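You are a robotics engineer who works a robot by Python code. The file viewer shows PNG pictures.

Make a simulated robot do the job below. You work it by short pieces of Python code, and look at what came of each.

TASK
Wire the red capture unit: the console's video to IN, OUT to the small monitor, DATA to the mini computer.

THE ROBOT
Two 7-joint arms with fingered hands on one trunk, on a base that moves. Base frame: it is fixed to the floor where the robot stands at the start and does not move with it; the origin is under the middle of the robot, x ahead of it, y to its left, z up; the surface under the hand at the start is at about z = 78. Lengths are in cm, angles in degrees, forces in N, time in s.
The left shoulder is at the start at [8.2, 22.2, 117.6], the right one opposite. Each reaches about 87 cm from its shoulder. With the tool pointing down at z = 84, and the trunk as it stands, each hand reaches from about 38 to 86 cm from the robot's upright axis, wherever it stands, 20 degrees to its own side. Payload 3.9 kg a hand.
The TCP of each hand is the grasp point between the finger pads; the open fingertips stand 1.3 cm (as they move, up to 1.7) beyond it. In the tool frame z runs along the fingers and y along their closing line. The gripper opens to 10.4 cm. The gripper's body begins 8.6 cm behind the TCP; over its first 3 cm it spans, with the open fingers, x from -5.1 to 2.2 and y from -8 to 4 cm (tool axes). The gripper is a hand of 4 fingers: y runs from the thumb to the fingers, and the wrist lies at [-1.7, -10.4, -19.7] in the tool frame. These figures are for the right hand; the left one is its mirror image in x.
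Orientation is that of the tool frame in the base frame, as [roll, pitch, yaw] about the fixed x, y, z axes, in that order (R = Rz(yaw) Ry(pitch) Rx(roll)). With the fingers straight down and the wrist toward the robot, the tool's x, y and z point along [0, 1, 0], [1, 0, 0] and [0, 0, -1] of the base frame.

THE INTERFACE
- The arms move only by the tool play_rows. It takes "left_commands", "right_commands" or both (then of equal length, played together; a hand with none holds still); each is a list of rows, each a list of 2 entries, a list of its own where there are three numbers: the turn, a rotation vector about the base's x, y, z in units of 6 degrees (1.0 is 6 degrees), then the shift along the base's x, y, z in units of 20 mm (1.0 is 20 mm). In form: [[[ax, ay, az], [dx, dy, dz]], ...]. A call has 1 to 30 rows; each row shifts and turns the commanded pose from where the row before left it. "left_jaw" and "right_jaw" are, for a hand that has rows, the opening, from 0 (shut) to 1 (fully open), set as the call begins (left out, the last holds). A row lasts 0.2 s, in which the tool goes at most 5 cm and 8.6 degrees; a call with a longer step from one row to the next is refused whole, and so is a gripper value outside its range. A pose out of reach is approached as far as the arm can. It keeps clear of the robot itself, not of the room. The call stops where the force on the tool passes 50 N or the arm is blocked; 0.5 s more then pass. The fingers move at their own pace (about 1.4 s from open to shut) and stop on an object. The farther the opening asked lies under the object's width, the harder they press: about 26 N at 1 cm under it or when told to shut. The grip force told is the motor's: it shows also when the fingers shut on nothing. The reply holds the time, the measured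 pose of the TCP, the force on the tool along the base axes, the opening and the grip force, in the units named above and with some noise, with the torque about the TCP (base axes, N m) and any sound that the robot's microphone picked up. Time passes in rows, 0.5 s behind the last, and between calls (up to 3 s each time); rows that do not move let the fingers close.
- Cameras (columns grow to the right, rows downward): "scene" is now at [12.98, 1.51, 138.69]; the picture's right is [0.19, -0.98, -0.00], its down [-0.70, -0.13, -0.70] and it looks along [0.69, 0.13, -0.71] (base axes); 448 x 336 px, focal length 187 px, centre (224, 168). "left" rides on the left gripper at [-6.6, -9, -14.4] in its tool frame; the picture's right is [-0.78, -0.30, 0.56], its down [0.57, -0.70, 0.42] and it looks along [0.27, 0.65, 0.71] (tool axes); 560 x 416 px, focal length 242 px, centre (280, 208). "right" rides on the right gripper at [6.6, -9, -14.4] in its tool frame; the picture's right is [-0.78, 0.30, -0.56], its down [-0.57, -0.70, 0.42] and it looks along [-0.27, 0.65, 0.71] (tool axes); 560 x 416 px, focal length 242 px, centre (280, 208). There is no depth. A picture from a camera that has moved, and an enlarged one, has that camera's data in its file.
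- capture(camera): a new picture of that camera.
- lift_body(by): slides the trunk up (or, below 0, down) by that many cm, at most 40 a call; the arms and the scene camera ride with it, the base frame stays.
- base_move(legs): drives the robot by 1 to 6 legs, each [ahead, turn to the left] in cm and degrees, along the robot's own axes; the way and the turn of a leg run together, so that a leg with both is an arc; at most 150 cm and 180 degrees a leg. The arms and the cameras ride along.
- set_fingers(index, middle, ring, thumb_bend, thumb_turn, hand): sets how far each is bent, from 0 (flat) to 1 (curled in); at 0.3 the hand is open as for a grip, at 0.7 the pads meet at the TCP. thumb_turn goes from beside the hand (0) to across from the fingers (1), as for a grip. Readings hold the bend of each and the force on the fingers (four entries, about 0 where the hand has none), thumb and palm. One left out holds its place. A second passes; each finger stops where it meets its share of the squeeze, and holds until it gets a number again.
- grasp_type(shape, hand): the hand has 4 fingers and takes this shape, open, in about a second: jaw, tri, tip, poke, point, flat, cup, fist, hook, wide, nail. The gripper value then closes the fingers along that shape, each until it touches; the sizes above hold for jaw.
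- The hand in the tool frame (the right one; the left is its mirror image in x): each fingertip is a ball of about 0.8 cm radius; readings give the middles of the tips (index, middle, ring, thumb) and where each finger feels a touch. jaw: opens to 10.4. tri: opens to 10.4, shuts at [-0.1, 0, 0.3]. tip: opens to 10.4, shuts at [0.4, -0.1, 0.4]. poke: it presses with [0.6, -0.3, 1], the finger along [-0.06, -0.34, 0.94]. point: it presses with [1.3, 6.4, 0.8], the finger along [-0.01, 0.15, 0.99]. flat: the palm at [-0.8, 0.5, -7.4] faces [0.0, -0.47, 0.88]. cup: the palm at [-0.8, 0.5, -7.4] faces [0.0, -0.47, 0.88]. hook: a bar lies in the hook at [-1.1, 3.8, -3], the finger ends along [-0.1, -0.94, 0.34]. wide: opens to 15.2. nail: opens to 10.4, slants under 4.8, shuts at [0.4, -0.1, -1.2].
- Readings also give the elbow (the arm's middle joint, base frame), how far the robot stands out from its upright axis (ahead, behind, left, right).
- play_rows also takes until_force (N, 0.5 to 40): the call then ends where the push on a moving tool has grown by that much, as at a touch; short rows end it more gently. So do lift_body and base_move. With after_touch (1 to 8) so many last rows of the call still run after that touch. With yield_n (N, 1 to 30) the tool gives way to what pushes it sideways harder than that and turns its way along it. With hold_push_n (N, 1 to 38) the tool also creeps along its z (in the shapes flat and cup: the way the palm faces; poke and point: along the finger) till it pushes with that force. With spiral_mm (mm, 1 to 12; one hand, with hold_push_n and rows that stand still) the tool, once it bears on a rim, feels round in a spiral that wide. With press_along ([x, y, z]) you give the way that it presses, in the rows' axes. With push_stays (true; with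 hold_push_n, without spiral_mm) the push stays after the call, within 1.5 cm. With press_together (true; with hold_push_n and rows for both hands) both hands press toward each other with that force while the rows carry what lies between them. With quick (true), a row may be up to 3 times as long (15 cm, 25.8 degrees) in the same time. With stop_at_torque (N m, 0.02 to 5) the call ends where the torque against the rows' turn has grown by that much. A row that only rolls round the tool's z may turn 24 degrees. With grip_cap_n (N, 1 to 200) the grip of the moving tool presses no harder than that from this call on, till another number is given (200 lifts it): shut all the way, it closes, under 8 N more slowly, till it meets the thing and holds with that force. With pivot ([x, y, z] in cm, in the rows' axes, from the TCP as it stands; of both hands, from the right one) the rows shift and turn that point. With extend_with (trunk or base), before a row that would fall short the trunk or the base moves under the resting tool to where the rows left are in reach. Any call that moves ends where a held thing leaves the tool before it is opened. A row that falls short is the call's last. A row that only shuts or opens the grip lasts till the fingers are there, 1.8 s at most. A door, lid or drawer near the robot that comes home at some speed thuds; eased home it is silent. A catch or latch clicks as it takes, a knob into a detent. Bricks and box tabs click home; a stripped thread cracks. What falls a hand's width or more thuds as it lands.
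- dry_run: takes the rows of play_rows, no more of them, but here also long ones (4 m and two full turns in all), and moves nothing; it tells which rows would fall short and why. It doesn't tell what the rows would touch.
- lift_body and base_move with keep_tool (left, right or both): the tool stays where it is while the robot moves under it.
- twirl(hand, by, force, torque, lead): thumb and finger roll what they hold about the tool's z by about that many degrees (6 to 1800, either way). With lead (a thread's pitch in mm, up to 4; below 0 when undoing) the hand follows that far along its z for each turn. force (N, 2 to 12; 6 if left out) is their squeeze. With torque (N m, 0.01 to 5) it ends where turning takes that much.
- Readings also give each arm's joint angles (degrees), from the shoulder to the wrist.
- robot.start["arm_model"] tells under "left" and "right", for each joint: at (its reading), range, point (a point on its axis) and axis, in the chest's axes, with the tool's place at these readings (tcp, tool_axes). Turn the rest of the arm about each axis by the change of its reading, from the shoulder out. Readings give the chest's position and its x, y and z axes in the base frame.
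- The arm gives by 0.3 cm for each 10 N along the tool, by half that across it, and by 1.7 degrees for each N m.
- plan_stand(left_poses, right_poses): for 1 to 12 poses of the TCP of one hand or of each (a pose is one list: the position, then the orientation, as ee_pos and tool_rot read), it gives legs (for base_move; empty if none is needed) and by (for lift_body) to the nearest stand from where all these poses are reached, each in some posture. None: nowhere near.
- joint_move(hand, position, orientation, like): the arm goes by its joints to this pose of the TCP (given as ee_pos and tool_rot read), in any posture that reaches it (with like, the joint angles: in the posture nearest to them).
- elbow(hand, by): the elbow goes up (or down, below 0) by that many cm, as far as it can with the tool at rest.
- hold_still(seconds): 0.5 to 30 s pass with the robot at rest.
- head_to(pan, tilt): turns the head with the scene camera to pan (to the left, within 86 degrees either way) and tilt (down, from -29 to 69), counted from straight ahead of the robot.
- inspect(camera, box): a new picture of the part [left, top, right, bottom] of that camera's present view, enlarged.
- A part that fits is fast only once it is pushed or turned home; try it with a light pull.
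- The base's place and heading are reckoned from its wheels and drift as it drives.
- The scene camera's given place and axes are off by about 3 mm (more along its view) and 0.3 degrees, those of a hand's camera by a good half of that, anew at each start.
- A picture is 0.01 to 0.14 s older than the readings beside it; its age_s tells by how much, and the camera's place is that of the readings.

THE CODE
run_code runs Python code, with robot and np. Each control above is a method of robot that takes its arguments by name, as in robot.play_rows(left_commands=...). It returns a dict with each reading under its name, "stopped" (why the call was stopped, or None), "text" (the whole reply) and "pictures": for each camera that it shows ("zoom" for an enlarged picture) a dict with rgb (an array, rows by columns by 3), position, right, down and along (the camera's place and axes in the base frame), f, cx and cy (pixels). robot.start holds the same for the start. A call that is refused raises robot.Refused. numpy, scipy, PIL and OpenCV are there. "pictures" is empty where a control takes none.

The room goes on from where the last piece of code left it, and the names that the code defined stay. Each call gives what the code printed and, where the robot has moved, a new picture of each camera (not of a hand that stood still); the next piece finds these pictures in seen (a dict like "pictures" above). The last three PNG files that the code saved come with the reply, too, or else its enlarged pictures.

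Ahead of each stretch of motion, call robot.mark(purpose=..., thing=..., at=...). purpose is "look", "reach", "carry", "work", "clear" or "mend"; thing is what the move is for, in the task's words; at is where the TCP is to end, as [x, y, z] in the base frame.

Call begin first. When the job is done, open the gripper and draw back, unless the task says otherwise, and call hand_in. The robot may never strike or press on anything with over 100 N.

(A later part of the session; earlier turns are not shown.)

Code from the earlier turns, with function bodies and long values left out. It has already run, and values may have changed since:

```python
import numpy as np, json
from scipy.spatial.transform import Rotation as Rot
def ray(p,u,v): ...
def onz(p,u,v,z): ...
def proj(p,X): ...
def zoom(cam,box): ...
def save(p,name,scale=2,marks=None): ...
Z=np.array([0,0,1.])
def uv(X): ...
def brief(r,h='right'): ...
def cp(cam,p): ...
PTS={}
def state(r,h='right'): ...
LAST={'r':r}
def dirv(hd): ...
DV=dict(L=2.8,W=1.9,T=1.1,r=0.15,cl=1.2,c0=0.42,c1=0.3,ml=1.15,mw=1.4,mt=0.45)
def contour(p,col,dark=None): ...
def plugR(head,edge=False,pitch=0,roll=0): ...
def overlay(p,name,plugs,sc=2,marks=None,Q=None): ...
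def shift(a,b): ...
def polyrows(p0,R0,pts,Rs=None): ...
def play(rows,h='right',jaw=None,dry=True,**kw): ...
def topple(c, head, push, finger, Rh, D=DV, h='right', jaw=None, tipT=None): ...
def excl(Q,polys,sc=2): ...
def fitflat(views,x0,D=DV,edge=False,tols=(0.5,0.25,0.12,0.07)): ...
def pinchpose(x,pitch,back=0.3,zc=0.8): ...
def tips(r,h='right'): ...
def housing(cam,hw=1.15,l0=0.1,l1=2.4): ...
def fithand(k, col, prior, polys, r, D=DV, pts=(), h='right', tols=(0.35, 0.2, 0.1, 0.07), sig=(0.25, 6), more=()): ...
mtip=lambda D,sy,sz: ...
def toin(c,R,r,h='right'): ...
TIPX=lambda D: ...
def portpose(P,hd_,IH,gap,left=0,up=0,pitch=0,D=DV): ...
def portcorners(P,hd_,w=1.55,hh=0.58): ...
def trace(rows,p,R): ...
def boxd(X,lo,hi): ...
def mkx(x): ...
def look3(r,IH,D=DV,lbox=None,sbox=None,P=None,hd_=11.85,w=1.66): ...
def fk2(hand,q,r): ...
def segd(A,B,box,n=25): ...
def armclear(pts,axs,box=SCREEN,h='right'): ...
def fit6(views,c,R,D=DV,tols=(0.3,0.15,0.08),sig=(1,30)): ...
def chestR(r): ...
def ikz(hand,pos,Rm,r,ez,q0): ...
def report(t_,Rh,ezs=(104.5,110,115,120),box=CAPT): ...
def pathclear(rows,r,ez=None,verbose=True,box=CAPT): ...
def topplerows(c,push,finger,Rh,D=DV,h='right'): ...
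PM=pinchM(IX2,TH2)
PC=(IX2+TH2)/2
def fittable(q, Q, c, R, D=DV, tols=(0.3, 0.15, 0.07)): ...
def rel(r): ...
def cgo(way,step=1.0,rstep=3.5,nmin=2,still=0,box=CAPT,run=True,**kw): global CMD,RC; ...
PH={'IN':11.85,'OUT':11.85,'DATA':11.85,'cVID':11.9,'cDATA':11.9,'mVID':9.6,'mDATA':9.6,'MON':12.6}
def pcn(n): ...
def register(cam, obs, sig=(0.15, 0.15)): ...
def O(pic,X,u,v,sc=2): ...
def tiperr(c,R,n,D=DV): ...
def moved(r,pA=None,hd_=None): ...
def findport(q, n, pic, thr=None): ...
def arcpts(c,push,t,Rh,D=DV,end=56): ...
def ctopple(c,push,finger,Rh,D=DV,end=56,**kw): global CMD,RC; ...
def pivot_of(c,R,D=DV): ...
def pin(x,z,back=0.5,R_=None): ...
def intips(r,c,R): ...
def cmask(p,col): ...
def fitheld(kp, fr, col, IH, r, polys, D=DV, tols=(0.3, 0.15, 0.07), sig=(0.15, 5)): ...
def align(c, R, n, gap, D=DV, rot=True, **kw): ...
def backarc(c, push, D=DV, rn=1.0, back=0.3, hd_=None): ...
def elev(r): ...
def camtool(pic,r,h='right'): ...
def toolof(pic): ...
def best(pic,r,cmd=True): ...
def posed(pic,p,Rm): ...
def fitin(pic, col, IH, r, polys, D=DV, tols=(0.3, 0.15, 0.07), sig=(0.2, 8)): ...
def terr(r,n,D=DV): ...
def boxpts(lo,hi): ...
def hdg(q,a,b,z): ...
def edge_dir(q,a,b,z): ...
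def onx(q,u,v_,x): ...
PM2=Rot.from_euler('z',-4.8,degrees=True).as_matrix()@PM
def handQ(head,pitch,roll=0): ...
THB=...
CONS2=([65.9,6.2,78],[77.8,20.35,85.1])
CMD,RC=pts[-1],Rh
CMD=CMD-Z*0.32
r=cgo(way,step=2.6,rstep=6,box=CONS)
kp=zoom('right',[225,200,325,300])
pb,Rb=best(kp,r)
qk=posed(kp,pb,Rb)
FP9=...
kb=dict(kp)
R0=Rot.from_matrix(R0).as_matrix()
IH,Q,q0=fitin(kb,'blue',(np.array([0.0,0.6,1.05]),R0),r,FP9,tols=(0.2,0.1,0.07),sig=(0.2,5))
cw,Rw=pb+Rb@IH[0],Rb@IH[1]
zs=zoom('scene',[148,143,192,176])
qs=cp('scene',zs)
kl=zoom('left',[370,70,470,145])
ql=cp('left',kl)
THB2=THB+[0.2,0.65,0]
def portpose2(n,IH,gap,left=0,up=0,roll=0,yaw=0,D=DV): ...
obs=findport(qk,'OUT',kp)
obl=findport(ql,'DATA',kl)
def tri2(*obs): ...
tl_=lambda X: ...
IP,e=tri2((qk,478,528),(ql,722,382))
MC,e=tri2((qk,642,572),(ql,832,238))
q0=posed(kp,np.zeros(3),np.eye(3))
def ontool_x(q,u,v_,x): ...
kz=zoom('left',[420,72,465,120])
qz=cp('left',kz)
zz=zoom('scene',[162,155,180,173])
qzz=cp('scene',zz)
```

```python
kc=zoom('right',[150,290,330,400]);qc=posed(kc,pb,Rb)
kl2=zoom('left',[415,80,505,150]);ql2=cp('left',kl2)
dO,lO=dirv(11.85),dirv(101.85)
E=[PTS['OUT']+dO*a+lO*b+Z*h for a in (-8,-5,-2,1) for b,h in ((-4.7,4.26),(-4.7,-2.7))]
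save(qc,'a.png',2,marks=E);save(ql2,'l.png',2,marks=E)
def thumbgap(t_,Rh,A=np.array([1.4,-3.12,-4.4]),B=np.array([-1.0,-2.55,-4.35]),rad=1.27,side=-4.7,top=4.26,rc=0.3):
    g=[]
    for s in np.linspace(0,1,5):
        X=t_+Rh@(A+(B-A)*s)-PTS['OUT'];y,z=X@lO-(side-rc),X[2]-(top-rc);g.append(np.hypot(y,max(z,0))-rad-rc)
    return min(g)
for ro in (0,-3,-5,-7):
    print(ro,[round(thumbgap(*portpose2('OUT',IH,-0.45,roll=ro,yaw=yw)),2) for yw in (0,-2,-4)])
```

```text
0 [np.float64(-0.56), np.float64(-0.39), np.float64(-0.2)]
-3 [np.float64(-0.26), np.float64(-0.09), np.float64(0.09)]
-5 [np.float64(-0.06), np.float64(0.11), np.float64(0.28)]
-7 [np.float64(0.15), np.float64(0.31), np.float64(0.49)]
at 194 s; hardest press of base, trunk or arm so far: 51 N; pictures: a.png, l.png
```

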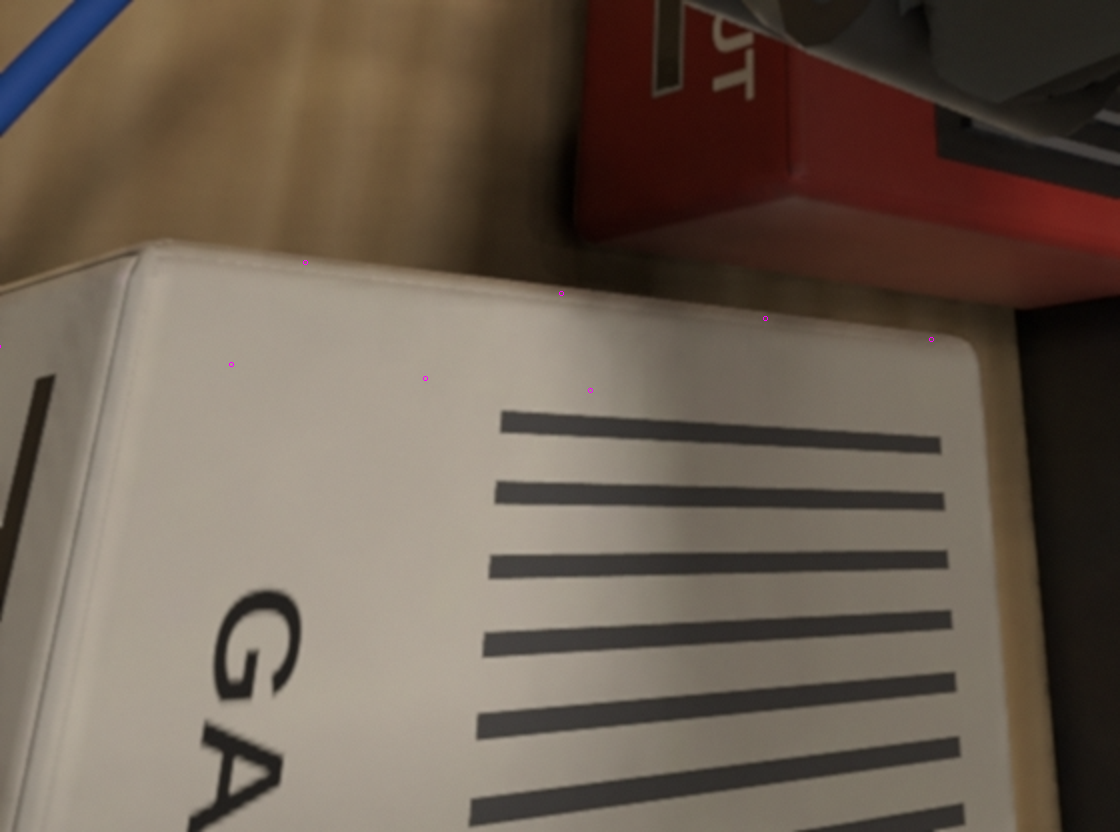

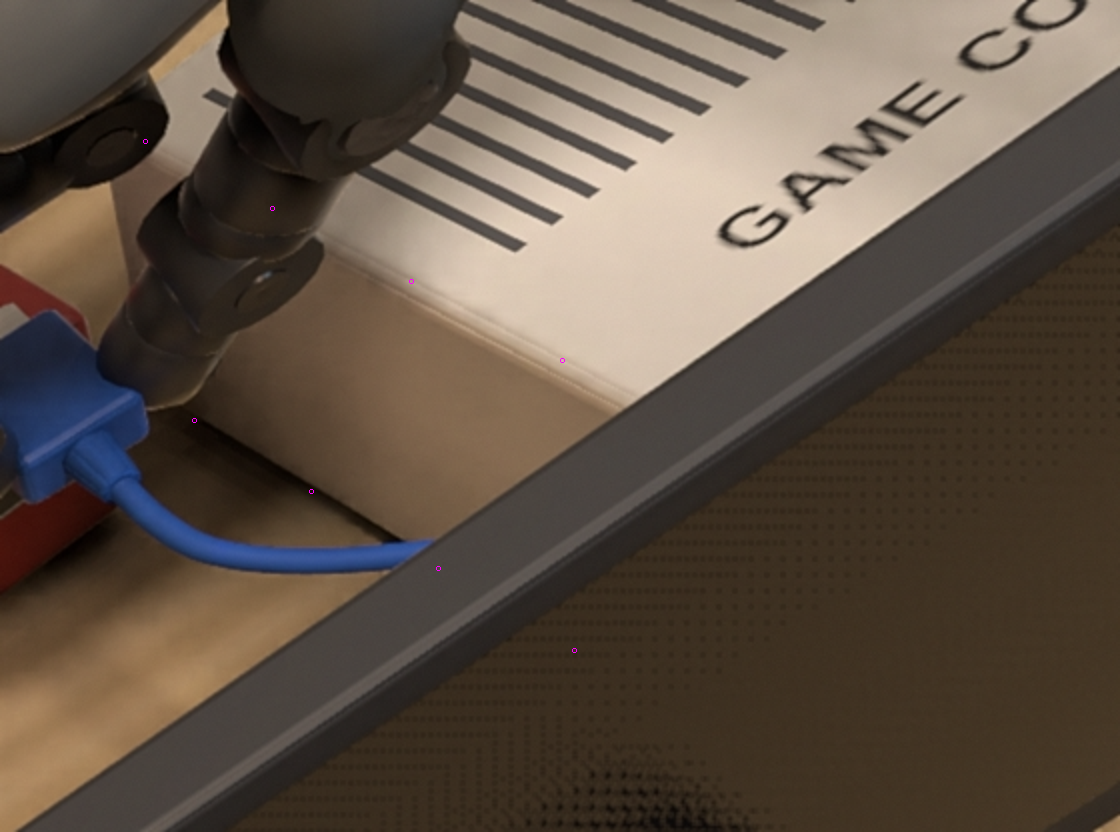

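```python
for c in ['scene','right','left']:
    p=robot.capture(camera=c)['pictures'][c]; save(p,'v_'+c+'.png',2)
```

```text
at 194 s; hardest press of base, trunk or arm so far: 51 N; pictures: v_scene.png, v_right.png, v_left.png
```

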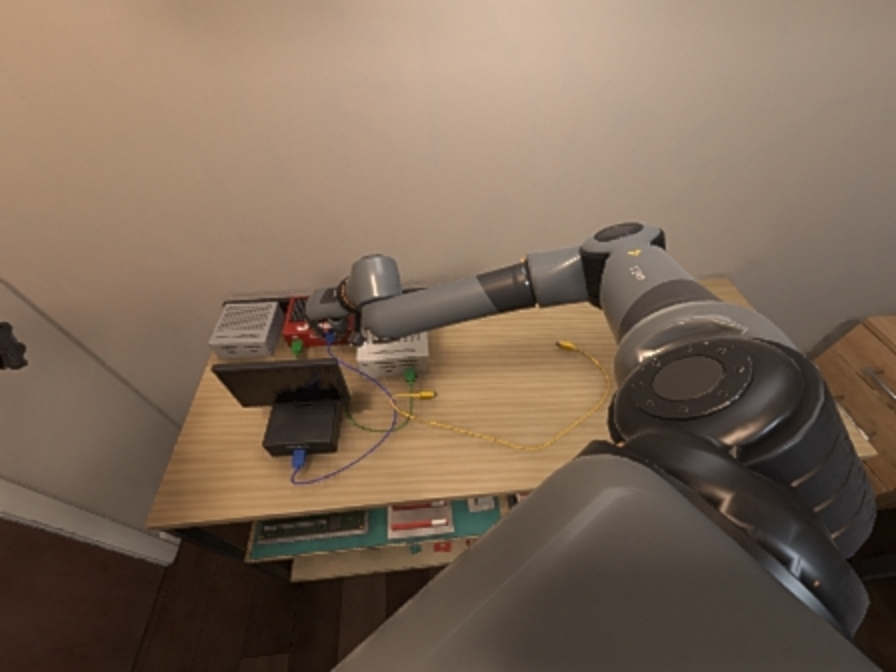

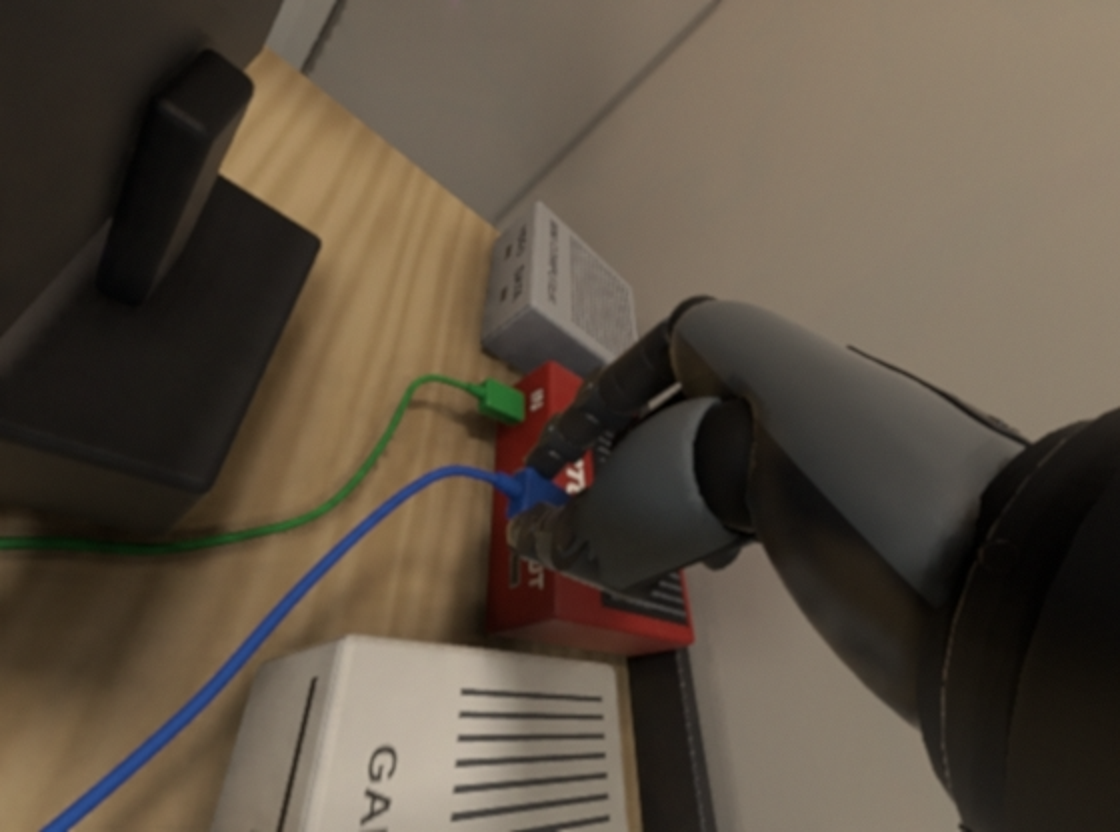

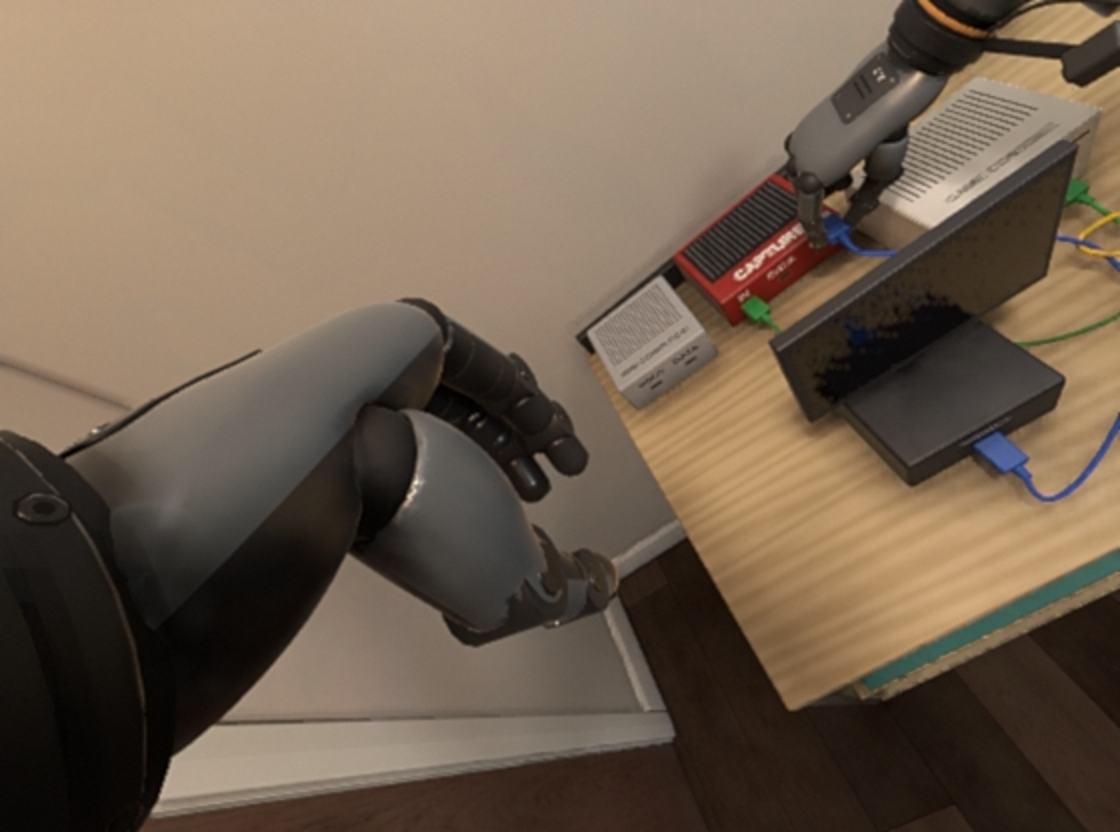

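```python
r=LAST['r']
for roll,yaw in [(0,0),(-4,-2),(-5,-2),(-5,-3),(-6,-2)]:
    for gap,up in [(0.6,2),(0.6,1),(0.6,0),(0,0),(-0.45,0),(-0.95,0)]:
        t_,Rh=portpose2('OUT',IH,gap,up=up,roll=roll,yaw=yaw)
        print(roll,yaw,gap,up,thumbgap(t_,Rh))
```

```text
0 0 0.6 2 0.9969329450225313
0 0 0.6 1 0.10330164924075597
0 0 0.6 0 -0.5646482832055131
0 0 0 0 -0.5646482832055106
0 0 -0.45 0 -0.5646482832055089
0 0 -0.95 0 -0.564648283205514
-4 -2 0.6 2 1.4565310067015271
-4 -2 0.6 1 0.6262099003150852
-4 -2 0.6 0 0.006954634083756572
-4 -2 0 0 0.006954634083758571
-4 -2 -0.45 0 0.006954634083760347
-4 -2 -0.95 0 0.006954634083755018
-5 -2 0.6 2 1.5524257047942494
-5 -2 0.6 1 0.7284996905813979
-5 -2 0.6 0 0.10829061048606775
-5 -2 0 0 0.10829061048606975
-5 -2 -0.45 0 0.10829061048606553
-5 -2 -0.95 0 0.10829061048606664
-5 -3 0.6 2 1.6002483414172304
-5 -3 0.6 1 0.7930558799786385
-5 -3 0.6 0 0.19567030828083382
-5 -3 0 0 0.19567030828083626
-5 -3 -0.45 0 0.19567030828083914
-5 -3 -0.95 0 0.19567030828083515
-6 -2 0.6 2 1.6481386930430781
-6 -2 0.6 1 0.8306134524796145
-6 -2 0.6 0 0.2103014488538673
-6 -2 0 0 0.21030144885386975
-6 -2 -0.45 0 0.2103014488538742
-6 -2 -0.95 0 0.21030144885386887
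at 194 s; hardest press of base, trunk or arm so far: 51 N; pictures: none, as the robot has not moved
```

```python
t1,R1=portpose2('OUT',IH,0.8,left=0.15,up=2.2,roll=-5,yaw=-3)
t2,R2=portpose2('OUT',IH,0.55,left=0.05,up=-0.04,roll=-5,yaw=-3)
robot.mark(purpose='carry',thing='blue video plug to the capture unit OUT',at=list(map(float,t2)))
r=cgo([(t1,R1),(t2,R2)],step=0.7,rstep=2.0,still=3,until_force=3)
print(r['right_elbow'],r.get('right_mean force'));terr(r,'OUT');tips(r)
p=zoom('right',[225,200,325,300]);save(p,'a.png',2)
pl=zoom('left',[370,90,470,165]);save(pl,'b.png',2)
```

```text
min cam,knuckle,forearm,disc,wrist [2.2  1.62 5.49 5.42 6.07] 10
t 197.2 stopped None pos [65.28, 40.49, 81.78] rot [173.6, 10.8, 178.1] F [-0.1, -0.4, -0.5] T [0.04, 0.0, -0.04] w 0.34 g 14.4
[56.04, -3.19, 114.52] [0.09, 0.24, -0.23]
tip ahead,left,up [-0.45  0.17 -0.05]
tips [array([64.66, 42.49, 81.17]), array([64.98, 39.42, 81.36])] [17.3, 0.1, 0.0, 0.0, 17.3, 0.0] [[0.79, 1.91, 0.69], [-1.05, -0.17, -5.85], [-2.97, -0.46, -6.42], [0.34, -1.11, 0.24]]
at 197 s; hardest press of base, trunk or arm so far: 51 N; pictures: scene, right, a.png, b.png
```

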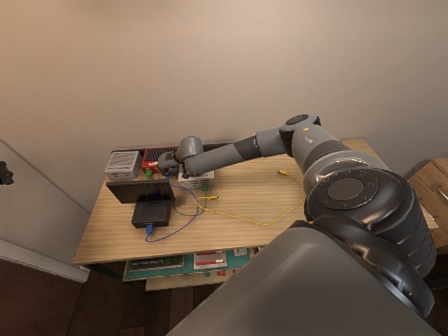

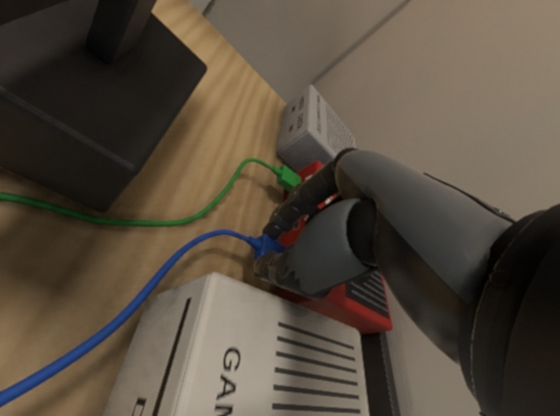

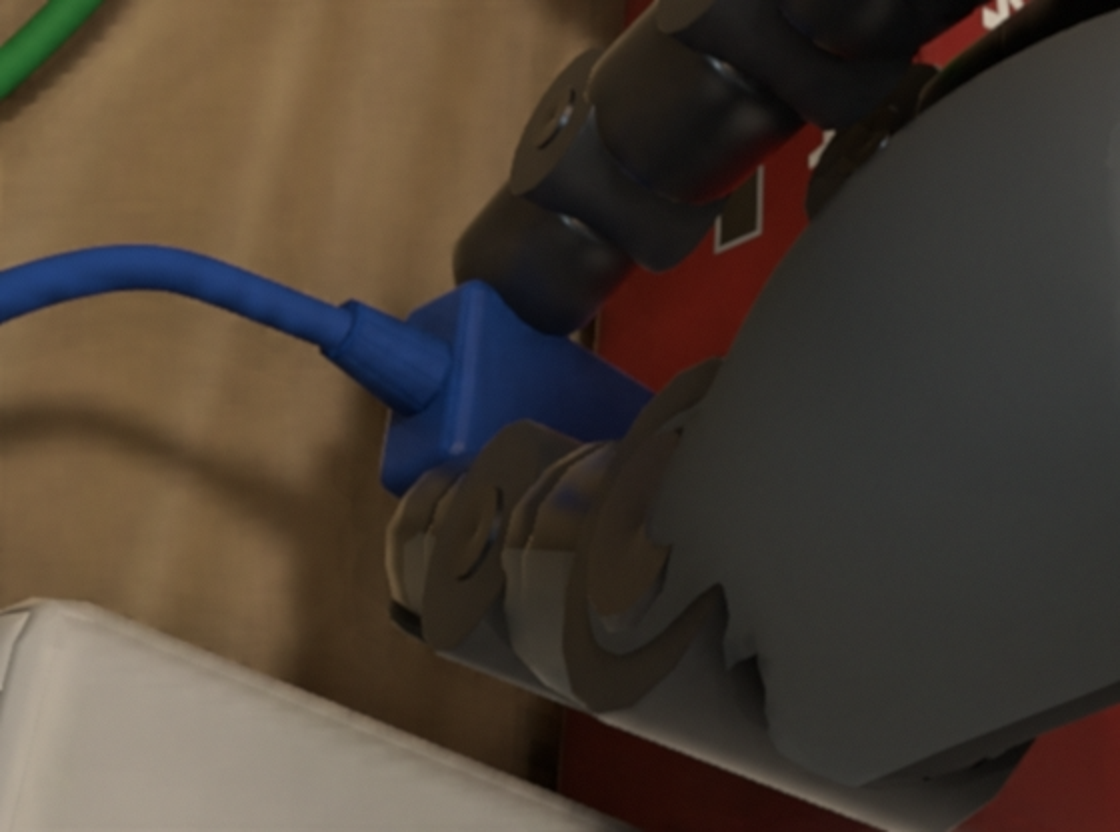

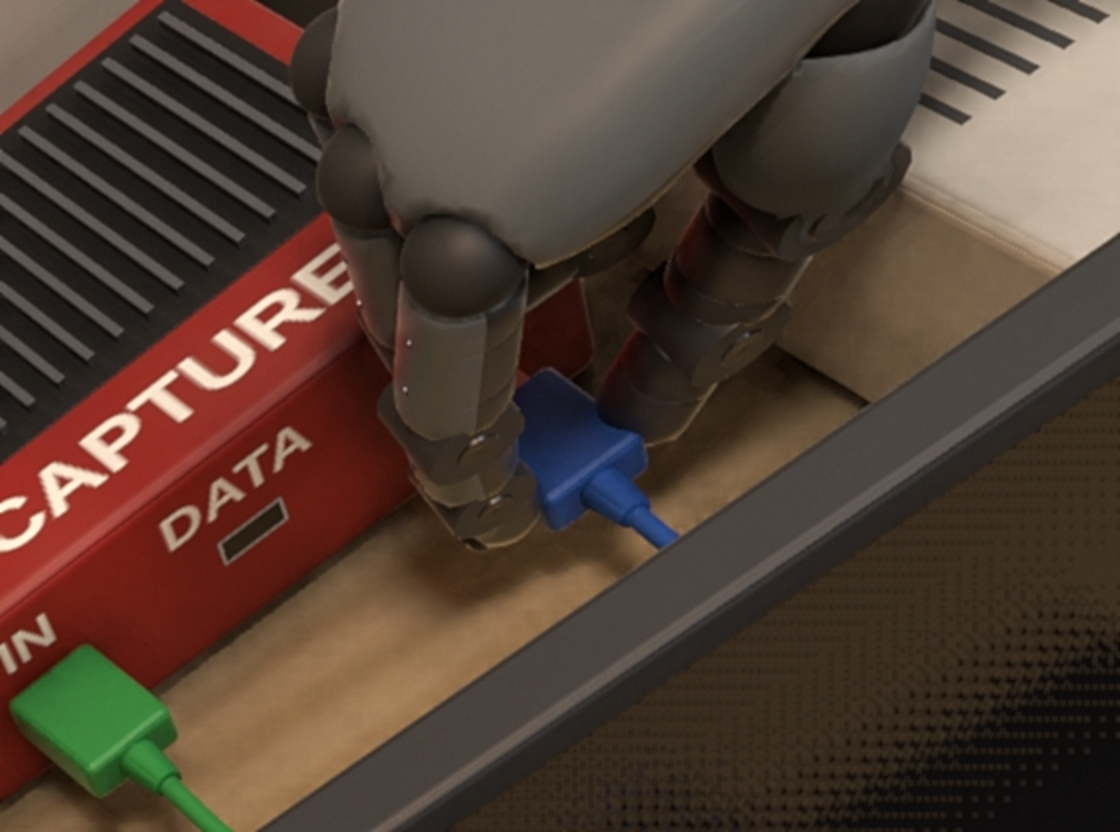

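```python
IH2,Q,q0=fitin(p,'blue',IH,r,FP9)
pb,Rb=best(p,r)
c,R=pb+Rb@IH2[0],Rb@IH2[1]
tiperr(c,R,'OUT');print(Rot.from_matrix(R).as_euler('ZYX',degrees=True)*[1,-1,1])
q=posed(p,pb,Rb);ql=cp('left',pl)
overlay(q,'a.png',[(c,R,DV)],marks=list(pcn('DATA'))+list(pcn('OUT')),Q=Q)
cg=PTS['IN']-dirv(11.85)*(DV['L']/2)
overlay(ql,'b.png',[(c,R,DV),(cg,plugR(11.85),DV)],marks=list(pcn('DATA'))+list(pcn('OUT')))
o=findport(ql,'DATA',pl)
```

```text
dx [-0.01  0.01  0.01 -0.21  0.86 -0.15] sd [0.03 0.06 0.09 1.27 1.38 0.66] tips [array([-0.63,  1.49,  0.51]), array([-0.8 , -1.59,  0.44])] touch [array([-0.69,  0.98,  0.57]), array([-0.76, -1.06,  0.49])]
tip ahead,left,up [-0.47  0.15 -0.02]
[ 9.16 -0.66 -4.76]
DATA score 83 shift [ 0.95 -0.45]
at 197 s; hardest press of base, trunk or arm so far: 51 N; pictures: a.png, b.png
```

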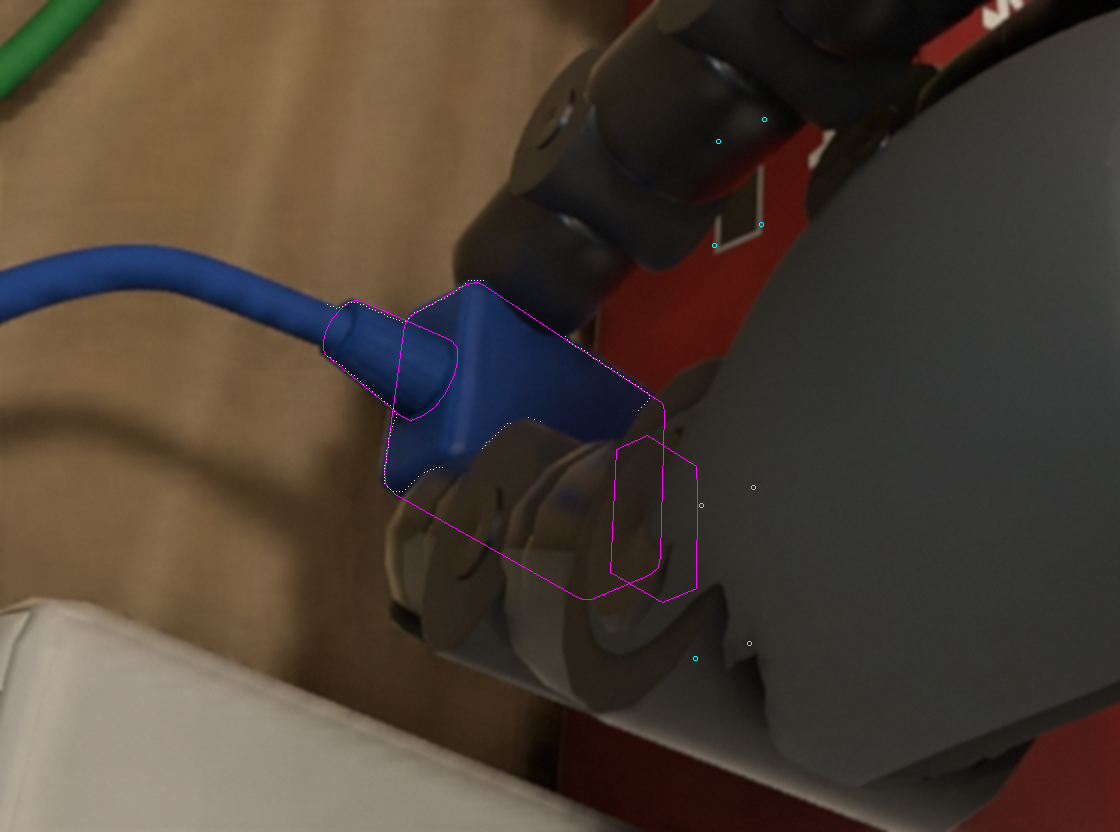

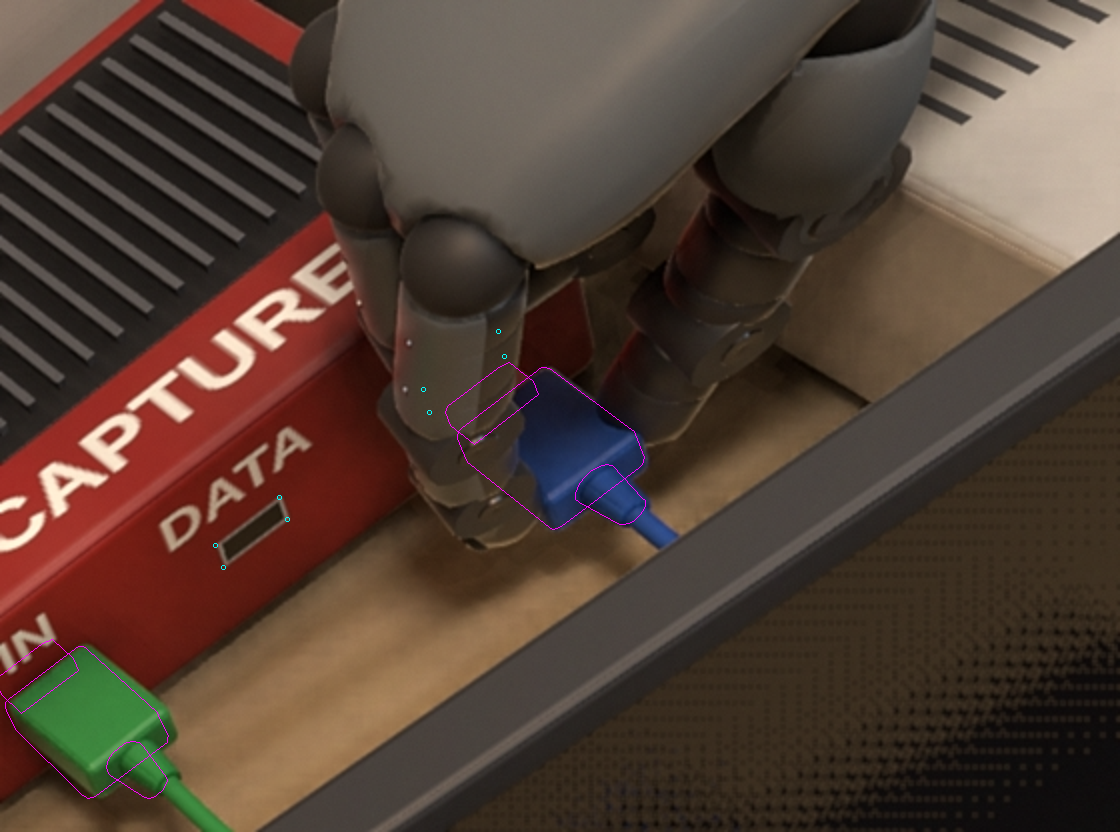

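```python
IH=IH2
d=dirv(11.85);lf=dirv(101.85);pA=pb.copy()
C0=CMD.copy();C1=C0+d*0.2-lf*0.15
pts=[C0+d*0.07-lf*0.1,C1]+[C1+d*0.12*k for k in range(1,9)]
robot.mark(purpose='work',thing='blue video plug into the capture unit OUT',at=list(map(float,pts[-1])))
r=play(polyrows(CMD,RC,pts),until_force=4);moved(r)
CMD=C1+d*((state(r)[0]-C1)@d) if r['stopped'] else pts[-1]
print((CMD-C0)@d,r['right_wrist_torque']);terr(r,'OUT')
p=zoom('right',[225,200,325,300]);pl=zoom('left',[370,90,470,165])
IH2,Q,q0=fitin(p,'blue',IH,r,FP9);pb,Rb=best(p,r);c,R=pb+Rb@IH2[0],Rb@IH2[1]
tiperr(c,R,'OUT');print(Rot.from_matrix(R).as_euler('ZYX',degrees=True)*[1,-1,1])
overlay(posed(p,pb,Rb),'a.png',[(c,R,DV)],marks=list(pcn('DATA')),Q=Q);overlay(cp('left',pl),'b.png',[(c,R,DV)],marks=list(pcn('DATA')))
```

```text
t 200.0 stopped stopped in row 10 (right hand): the force on the tool changed by as much as was asked; the commanded pose now lies on the row's line, as far along as the tool got pos [66.11, 40.57, 81.7] rot [173.6, 10.7, 178.1] F [-2.4, -0.9, -0.4] T [0.02, -0.01, -0.01] w 0.34 g 14.2
moved [ 0.86 -0.05 -0.15] F [-2.53 -0.39 -0.4 ] [17.1, 0.1, 0.0, 0.0, 18.3, 0.0] []
0.9229825520708591 [0.02, -0.01, -0.01]
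tip ahead,left,up [ 0.39  0.1  -0.17]
dx [ 0.01  0.    0.05 -0.03  0.55  1.1 ] sd [0.03 0.05 0.08 1.34 1.28 0.67] tips [array([-0.66,  1.47,  0.54]), array([-0.79, -1.62,  0.49])] touch [array([-0.77,  0.97,  0.51]), array([-0.71, -0.97,  0.33])]
tip ahead,left,up [ 0.43 -0.03 -0.18]
[ 8.16 -1.31 -4.45]
at 200 s; hardest press of base, trunk or arm so far: 51 N; pictures: scene, right, a.png, b.png
```

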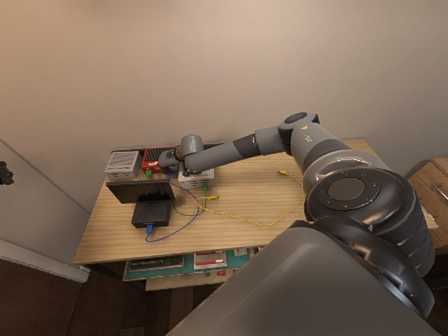

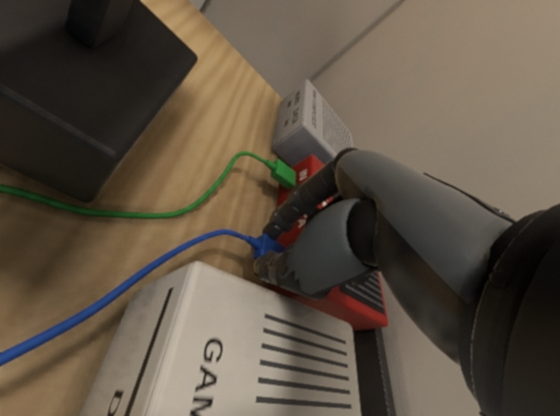

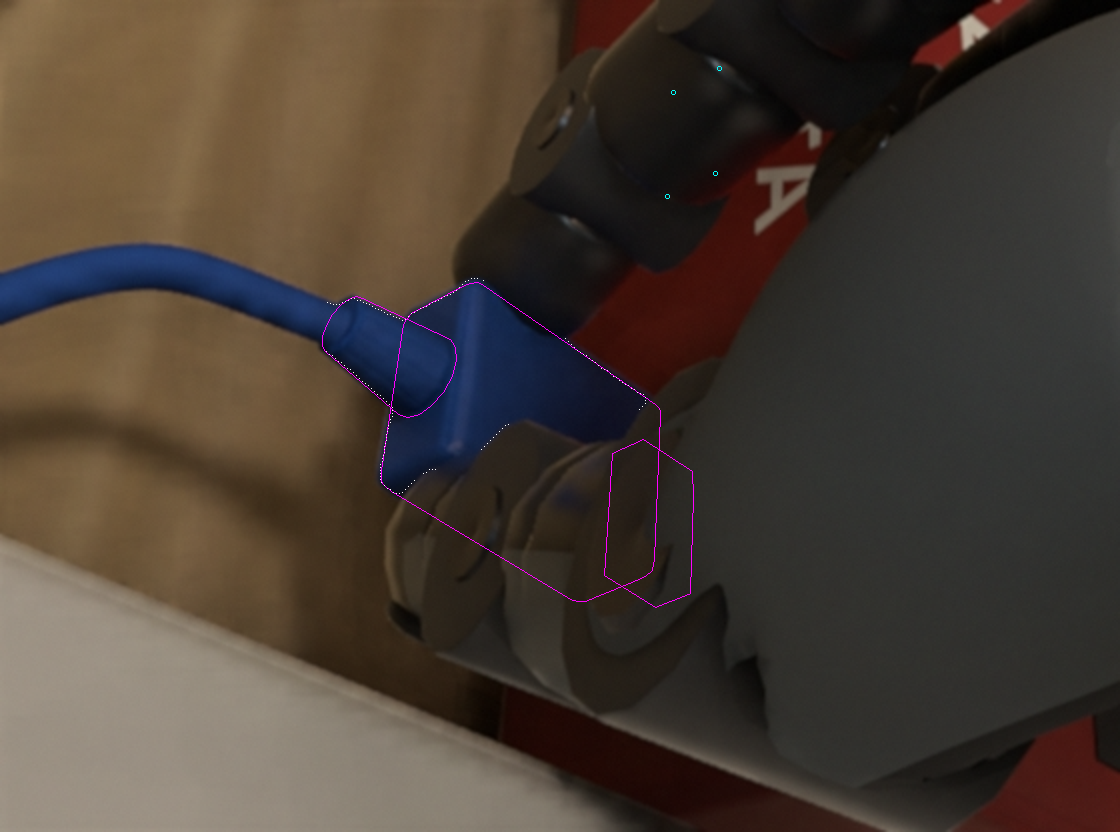

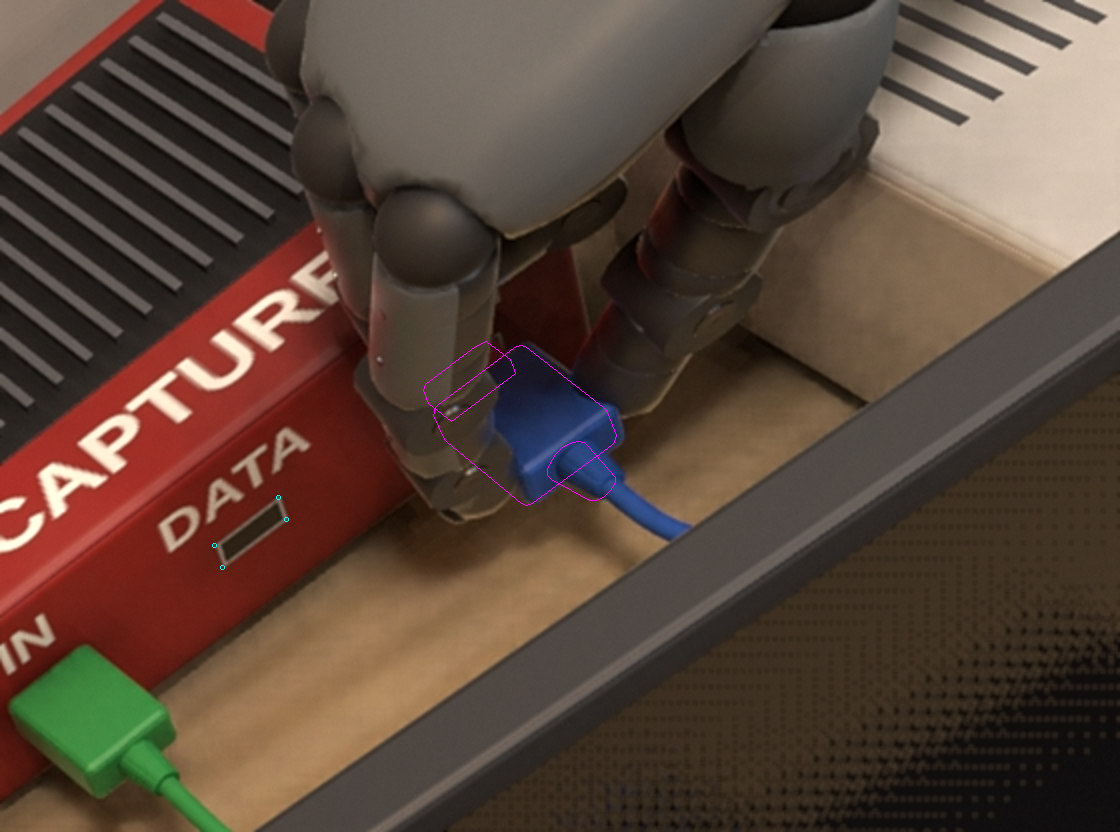

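```python
cpl,Rpl=c.copy(),R.copy()
# plug centre (left camera puts its rear ~0.1 further right)
cpl=cpl-lf*0.03;cpl[2]=80.82
print('plug',cpl,uv(cpl))
for pitch in (8,11,14,17):
  for roll in (3,5,7):
    Rh=handQ(11.85,pitch,roll);t_=cpl-d*0.35+Z*0.1-Rh@PC
    g=[thumbgap(t_,Rh,A=np.array([1.4,-3.12-s,-4.4]),B=np.array([-1.0,-2.55-s,-4.35])) for s in (0.3,0.6)]
    print(pitch,roll,'gap',np.round(g,2),'dR',np.degrees(Rot.from_matrix(Rh@RC.T).as_rotvec())@np.array([d,lf,Z]).T,'dp',(t_-CMD)@np.array([d,lf,Z]).T,end=' ');report(t_,Rh,ezs=(112,))
print(PM2,PM)
```

```text
plug [66.42 41.05 80.82] [73.95 25.06 80.82]
8 3 gap [0.81 0.55] dR [-4.77  3.86 -4.23] dp [ 0.41  0.58 -0.45] cam 3.1 knuckle 0.4 | ez 112(e0.0): [3.7 2.9 5.6] 
8 5 gap [1.01 0.75] dR [-6.77  3.78 -4.3 ] dp [ 0.41  0.59 -0.45] cam 2.8 knuckle 0.3 | ez 112(e0.0): [3.3 2.9 5.3] 
8 7 gap [1.2  0.95] dR [-8.76  3.71 -4.37] dp [ 0.41  0.61 -0.45] cam 2.5 knuckle 0.2 | ez 112(e0.0): [3.1 2.9 5.1] 
11 3 gap [0.8  0.52] dR [-4.66  0.86 -4.2 ] dp [ 0.38  0.58 -0.43] cam 2.7 knuckle 0.6 | ez 112(e0.0): [3.3 2.4 4.8] 
11 5 gap [0.98 0.71] dR [-6.66  0.78 -4.21] dp [ 0.38  0.59 -0.43] cam 2.3 knuckle 0.5 | ez 112(e0.0): [2.8 1.9 4.5] 
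11 7 gap [1.16 0.89] dR [-8.66  0.71 -4.23] dp [ 0.38  0.61 -0.43] cam 1.9 knuckle 0.4 | ez 112(e0.0): [2.4 1.6 4.3] 
14 3 gap [0.77 0.49] dR [-4.55 -2.14 -4.16] dp [ 0.36  0.58 -0.41] cam 2.4 knuckle 0.7 | ez 112(e0.0): [3.2 2.7 4.2] 
14 5 gap [0.94 0.66] dR [-6.55 -2.22 -4.12] dp [ 0.36  0.59 -0.41] cam 2.0 knuckle 0.6 | ez 112(e0.0): [2.6 2.  3.8] 
14 7 gap [1.11 0.83] dR [-8.55 -2.29 -4.09] dp [ 0.36  0.61 -0.41] cam 1.5 knuckle 0.5 | ez 112(e0.0): [2.  1.3 3.5] 
17 3 gap [0.74 0.45] dR [-4.44 -5.14 -4.12] dp [ 0.33  0.58 -0.4 ] cam 1.9 knuckle 0.8 | ez 112(e0.0): [3.3 3.5 3.7] 
17 5 gap [0.9  0.61] dR [-6.43 -5.22 -4.03] dp [ 0.33  0.6  -0.4 ] cam 1.7 knuckle 0.8 | ez 112(e0.0): [2.6 2.6 3.2] 
17 7 gap [1.06 0.78] dR [-8.43 -5.29 -3.94] dp [ 0.33  0.61 -0.4 ] cam 1.4 knuckle 0.7 | ez 112(e0.0): [1.9 1.8 2.8] 
[[ 0.95  0.3  -0.01]
 [-0.3   0.95 -0.02]
 [ 0.    0.02  1.  ]] [[ 0.98  0.22 -0.01]
 [-0.22  0.98 -0.02]
 [ 0.    0.02  1.  ]]
at 200 s; hardest press of base, trunk or arm so far: 51 N; pictures: none, as the robot has not moved
```

```python
Rh=handQ(11.85,14,4);tg=cpl-d*0.35+Z*0.1-Rh@PC
off=CMD-pb;print('cmd-meas',off)
robot.mark(purpose='reach',thing='blue video plug in OUT, square regrip',at=list(map(float,tg)))
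r=robot.set_fingers(index=0.56,thumb_bend=0.665,hand='right');LAST['r']=r;brief(r);print(r['right_bend'],r['right_fingertips'],r['right_finger forces'])
mid=np.mean([r['right_fingertips'][i] for i in (0,3)],0)
Rm1=Rot.from_rotvec(np.radians(-5.5)*d).as_matrix()@RC
t1=CMD+RC@mid-Rm1@mid-Z*0.1
r=cgo([(t1,Rm1)],step=0.5,rstep=2.8);print(r['right_finger forces'])
r=cgo([(tg,Rh)],step=0.4,rstep=2.5,jaw=0.27,until_force=4);print(r['right_finger forces'],r['right_fingertips'])
p=zoom('right',[225,200,325,300]);pl=zoom('left',[370,90,470,165])
pb,Rb=best(p,r)
overlay(posed(p,pb,Rb),'a.png',[(cpl,Rpl,DV)],marks=list(pcn('DATA')));overlay(cp('left',pl),'b.png',[(cpl,Rpl,DV)],marks=list(pcn('DATA')))
intips(r,cpl,plugR(11.85))
```

```text
cmd-meas [-0.03 -0.09  0.04]
t 201.2 stopped None pos [66.22, 40.46, 81.93] rot [173.5, 10.8, 178.1] F [0.5, 0.0, 0.1] T [0.01, 0.03, -0.01] w 2.19 g 0.3
[0.56, 1.0, 1.0, 0.68, 1.0] [[0.87, 2.26, 0.69], [-1.05, -0.17, -5.85], [-3.05, -0.41, -6.39], [0.14, -1.43, 0.37]] [0.0, 0.1, 0.0, 0.0, 0.2, 0.0]
min cam,knuckle,forearm,disc,wrist [3.58 0.95 4.28 3.65 5.49] 2
t 202.8 stopped None pos [66.27, 40.58, 81.73] rot [179.2, 11.9, 179.1] F [-0.3, -0.9, 0.1] T [0.01, -0.01, -0.02] w 2.24 g 0.1
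[0.0, 0.0, 0.0, 0.0, 0.5, 0.0]
min cam,knuckle,forearm,disc,wrist [2.19 0.67 4.36 4.39 4.55] 2
t 204.3 stopped None pos [66.41, 41.18, 81.5] rot [178.4, 14.2, 174.9] F [-0.6, 0.2, -0.2] T [0.01, -0.01, -0.02] w 2.74 g 0.1
[0.0, 0.1, 0.0, 0.0, 0.0, 0.1] [[0.91, 2.08, 0.44], [-1.17, -0.3, -4.56], [-2.98, -0.68, -5.43], [-0.04, -2.27, 0.27]]
tips in plug [array([-0.13,  2.36,  0.09]), array([-0.53, -2.07,  0.37])] touch []
at 204 s; hardest press of base, trunk or arm so far: 51 N; pictures: scene, right, a.png, b.png
```

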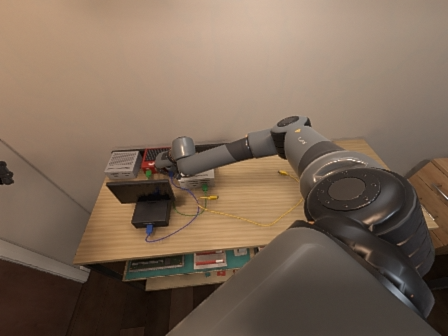

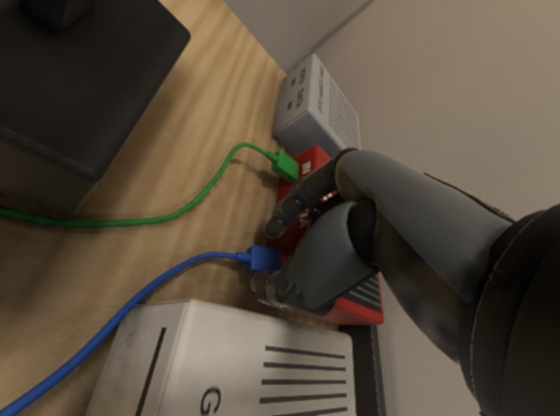

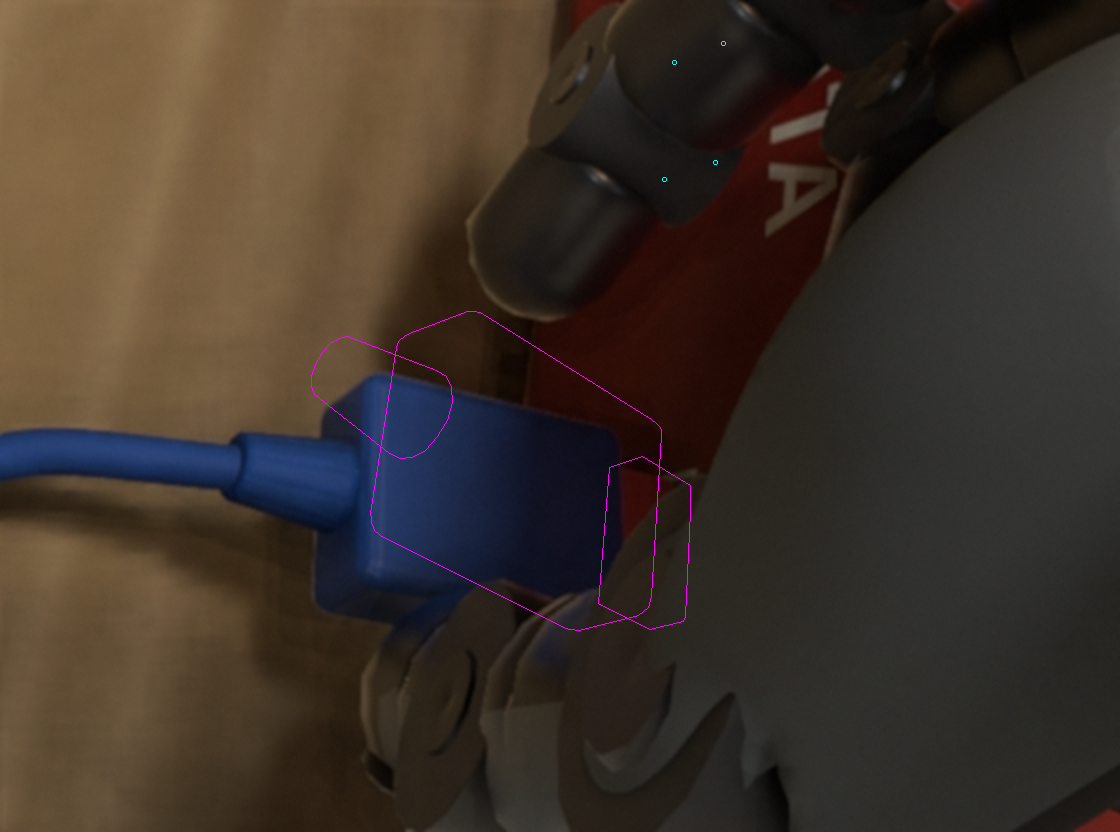

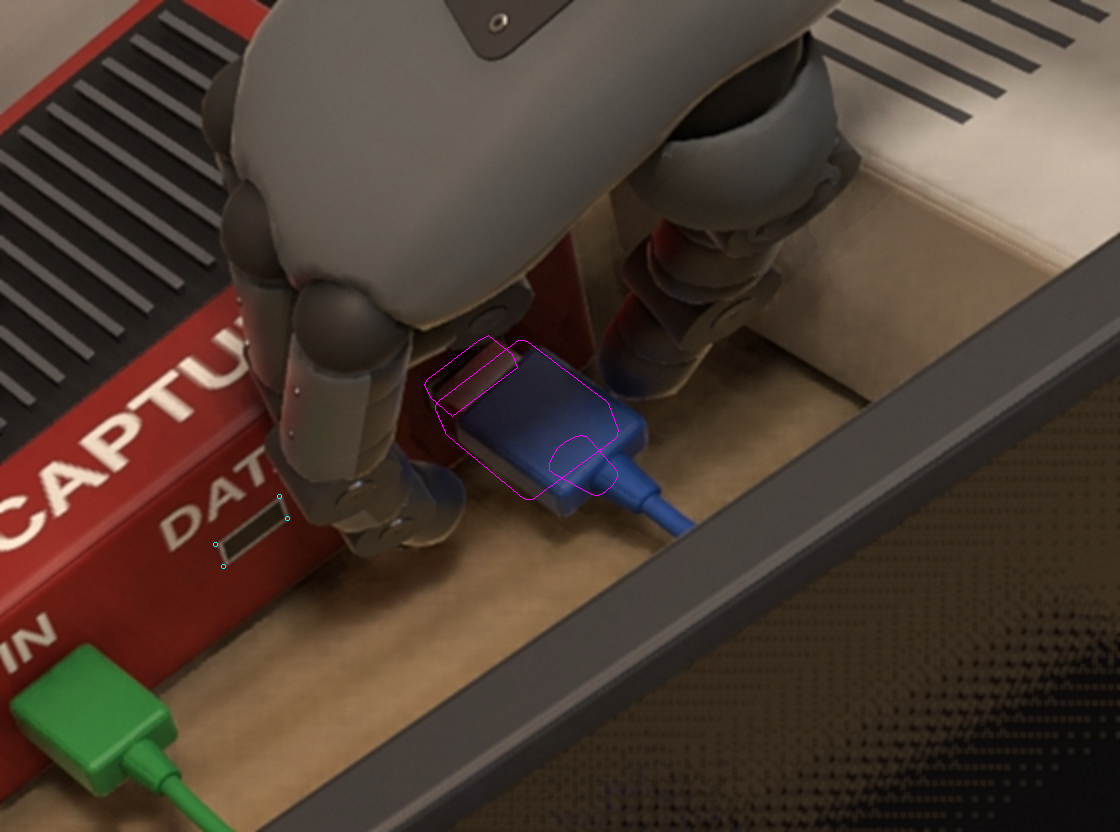

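```python
q=posed(p,pb,Rb);ql=cp('left',pl)
Q=excl(contour(p,'blue'),[[(0,380),(228,380),(228,520),(0,520)],[(395,625),(470,580),(600,580),(625,530),(800,530),(800,832),(395,832)]])
Ql=excl(contour(pl,'blue'),[[(660,480),(720,480),(720,560),(630,560),(640,515)],[(590,330),(700,330),(700,400),(620,395)]])
c0=cpl-d*0.4-lf*0.25-Z*0.25;R0=plugR(18,pitch=9)
c,R=fit6([(q,Q),(ql,Ql)],c0,R0,tols=(0.4,0.2,0.1,0.06))
tiperr(c,R,'OUT');intips(r,c,R)
overlay(q,'a.png',[(c,R,DV)],Q=Q);overlay(ql,'b.png',[(c,R,DV)],Q=Ql,marks=list(pcn('OUT')))
pz=zoom('left',[400,112,440,142]);overlay(cp('left',pz),'c.png',[(c,R,DV)],marks=list(pcn('OUT')))
```

```text
dx [  0.28  -0.08  -0.15 -17.18 -13.26  -7.85] sd [0.02 0.01 0.02 1.25 1.1  0.59] c [66.36 40.65 80.42] hpr [ 14.77  16.96 -20.72] lowest 79.30671133699568
tip ahead,left,up [ 0.19 -0.18  0.26]
tips in plug [array([0.29, 2.41, 1.36]), array([-0.22, -1.86,  0.22])] touch []
at 204 s; hardest press of base, trunk or arm so far: 51 N; pictures: a.png, b.png, c.png
```

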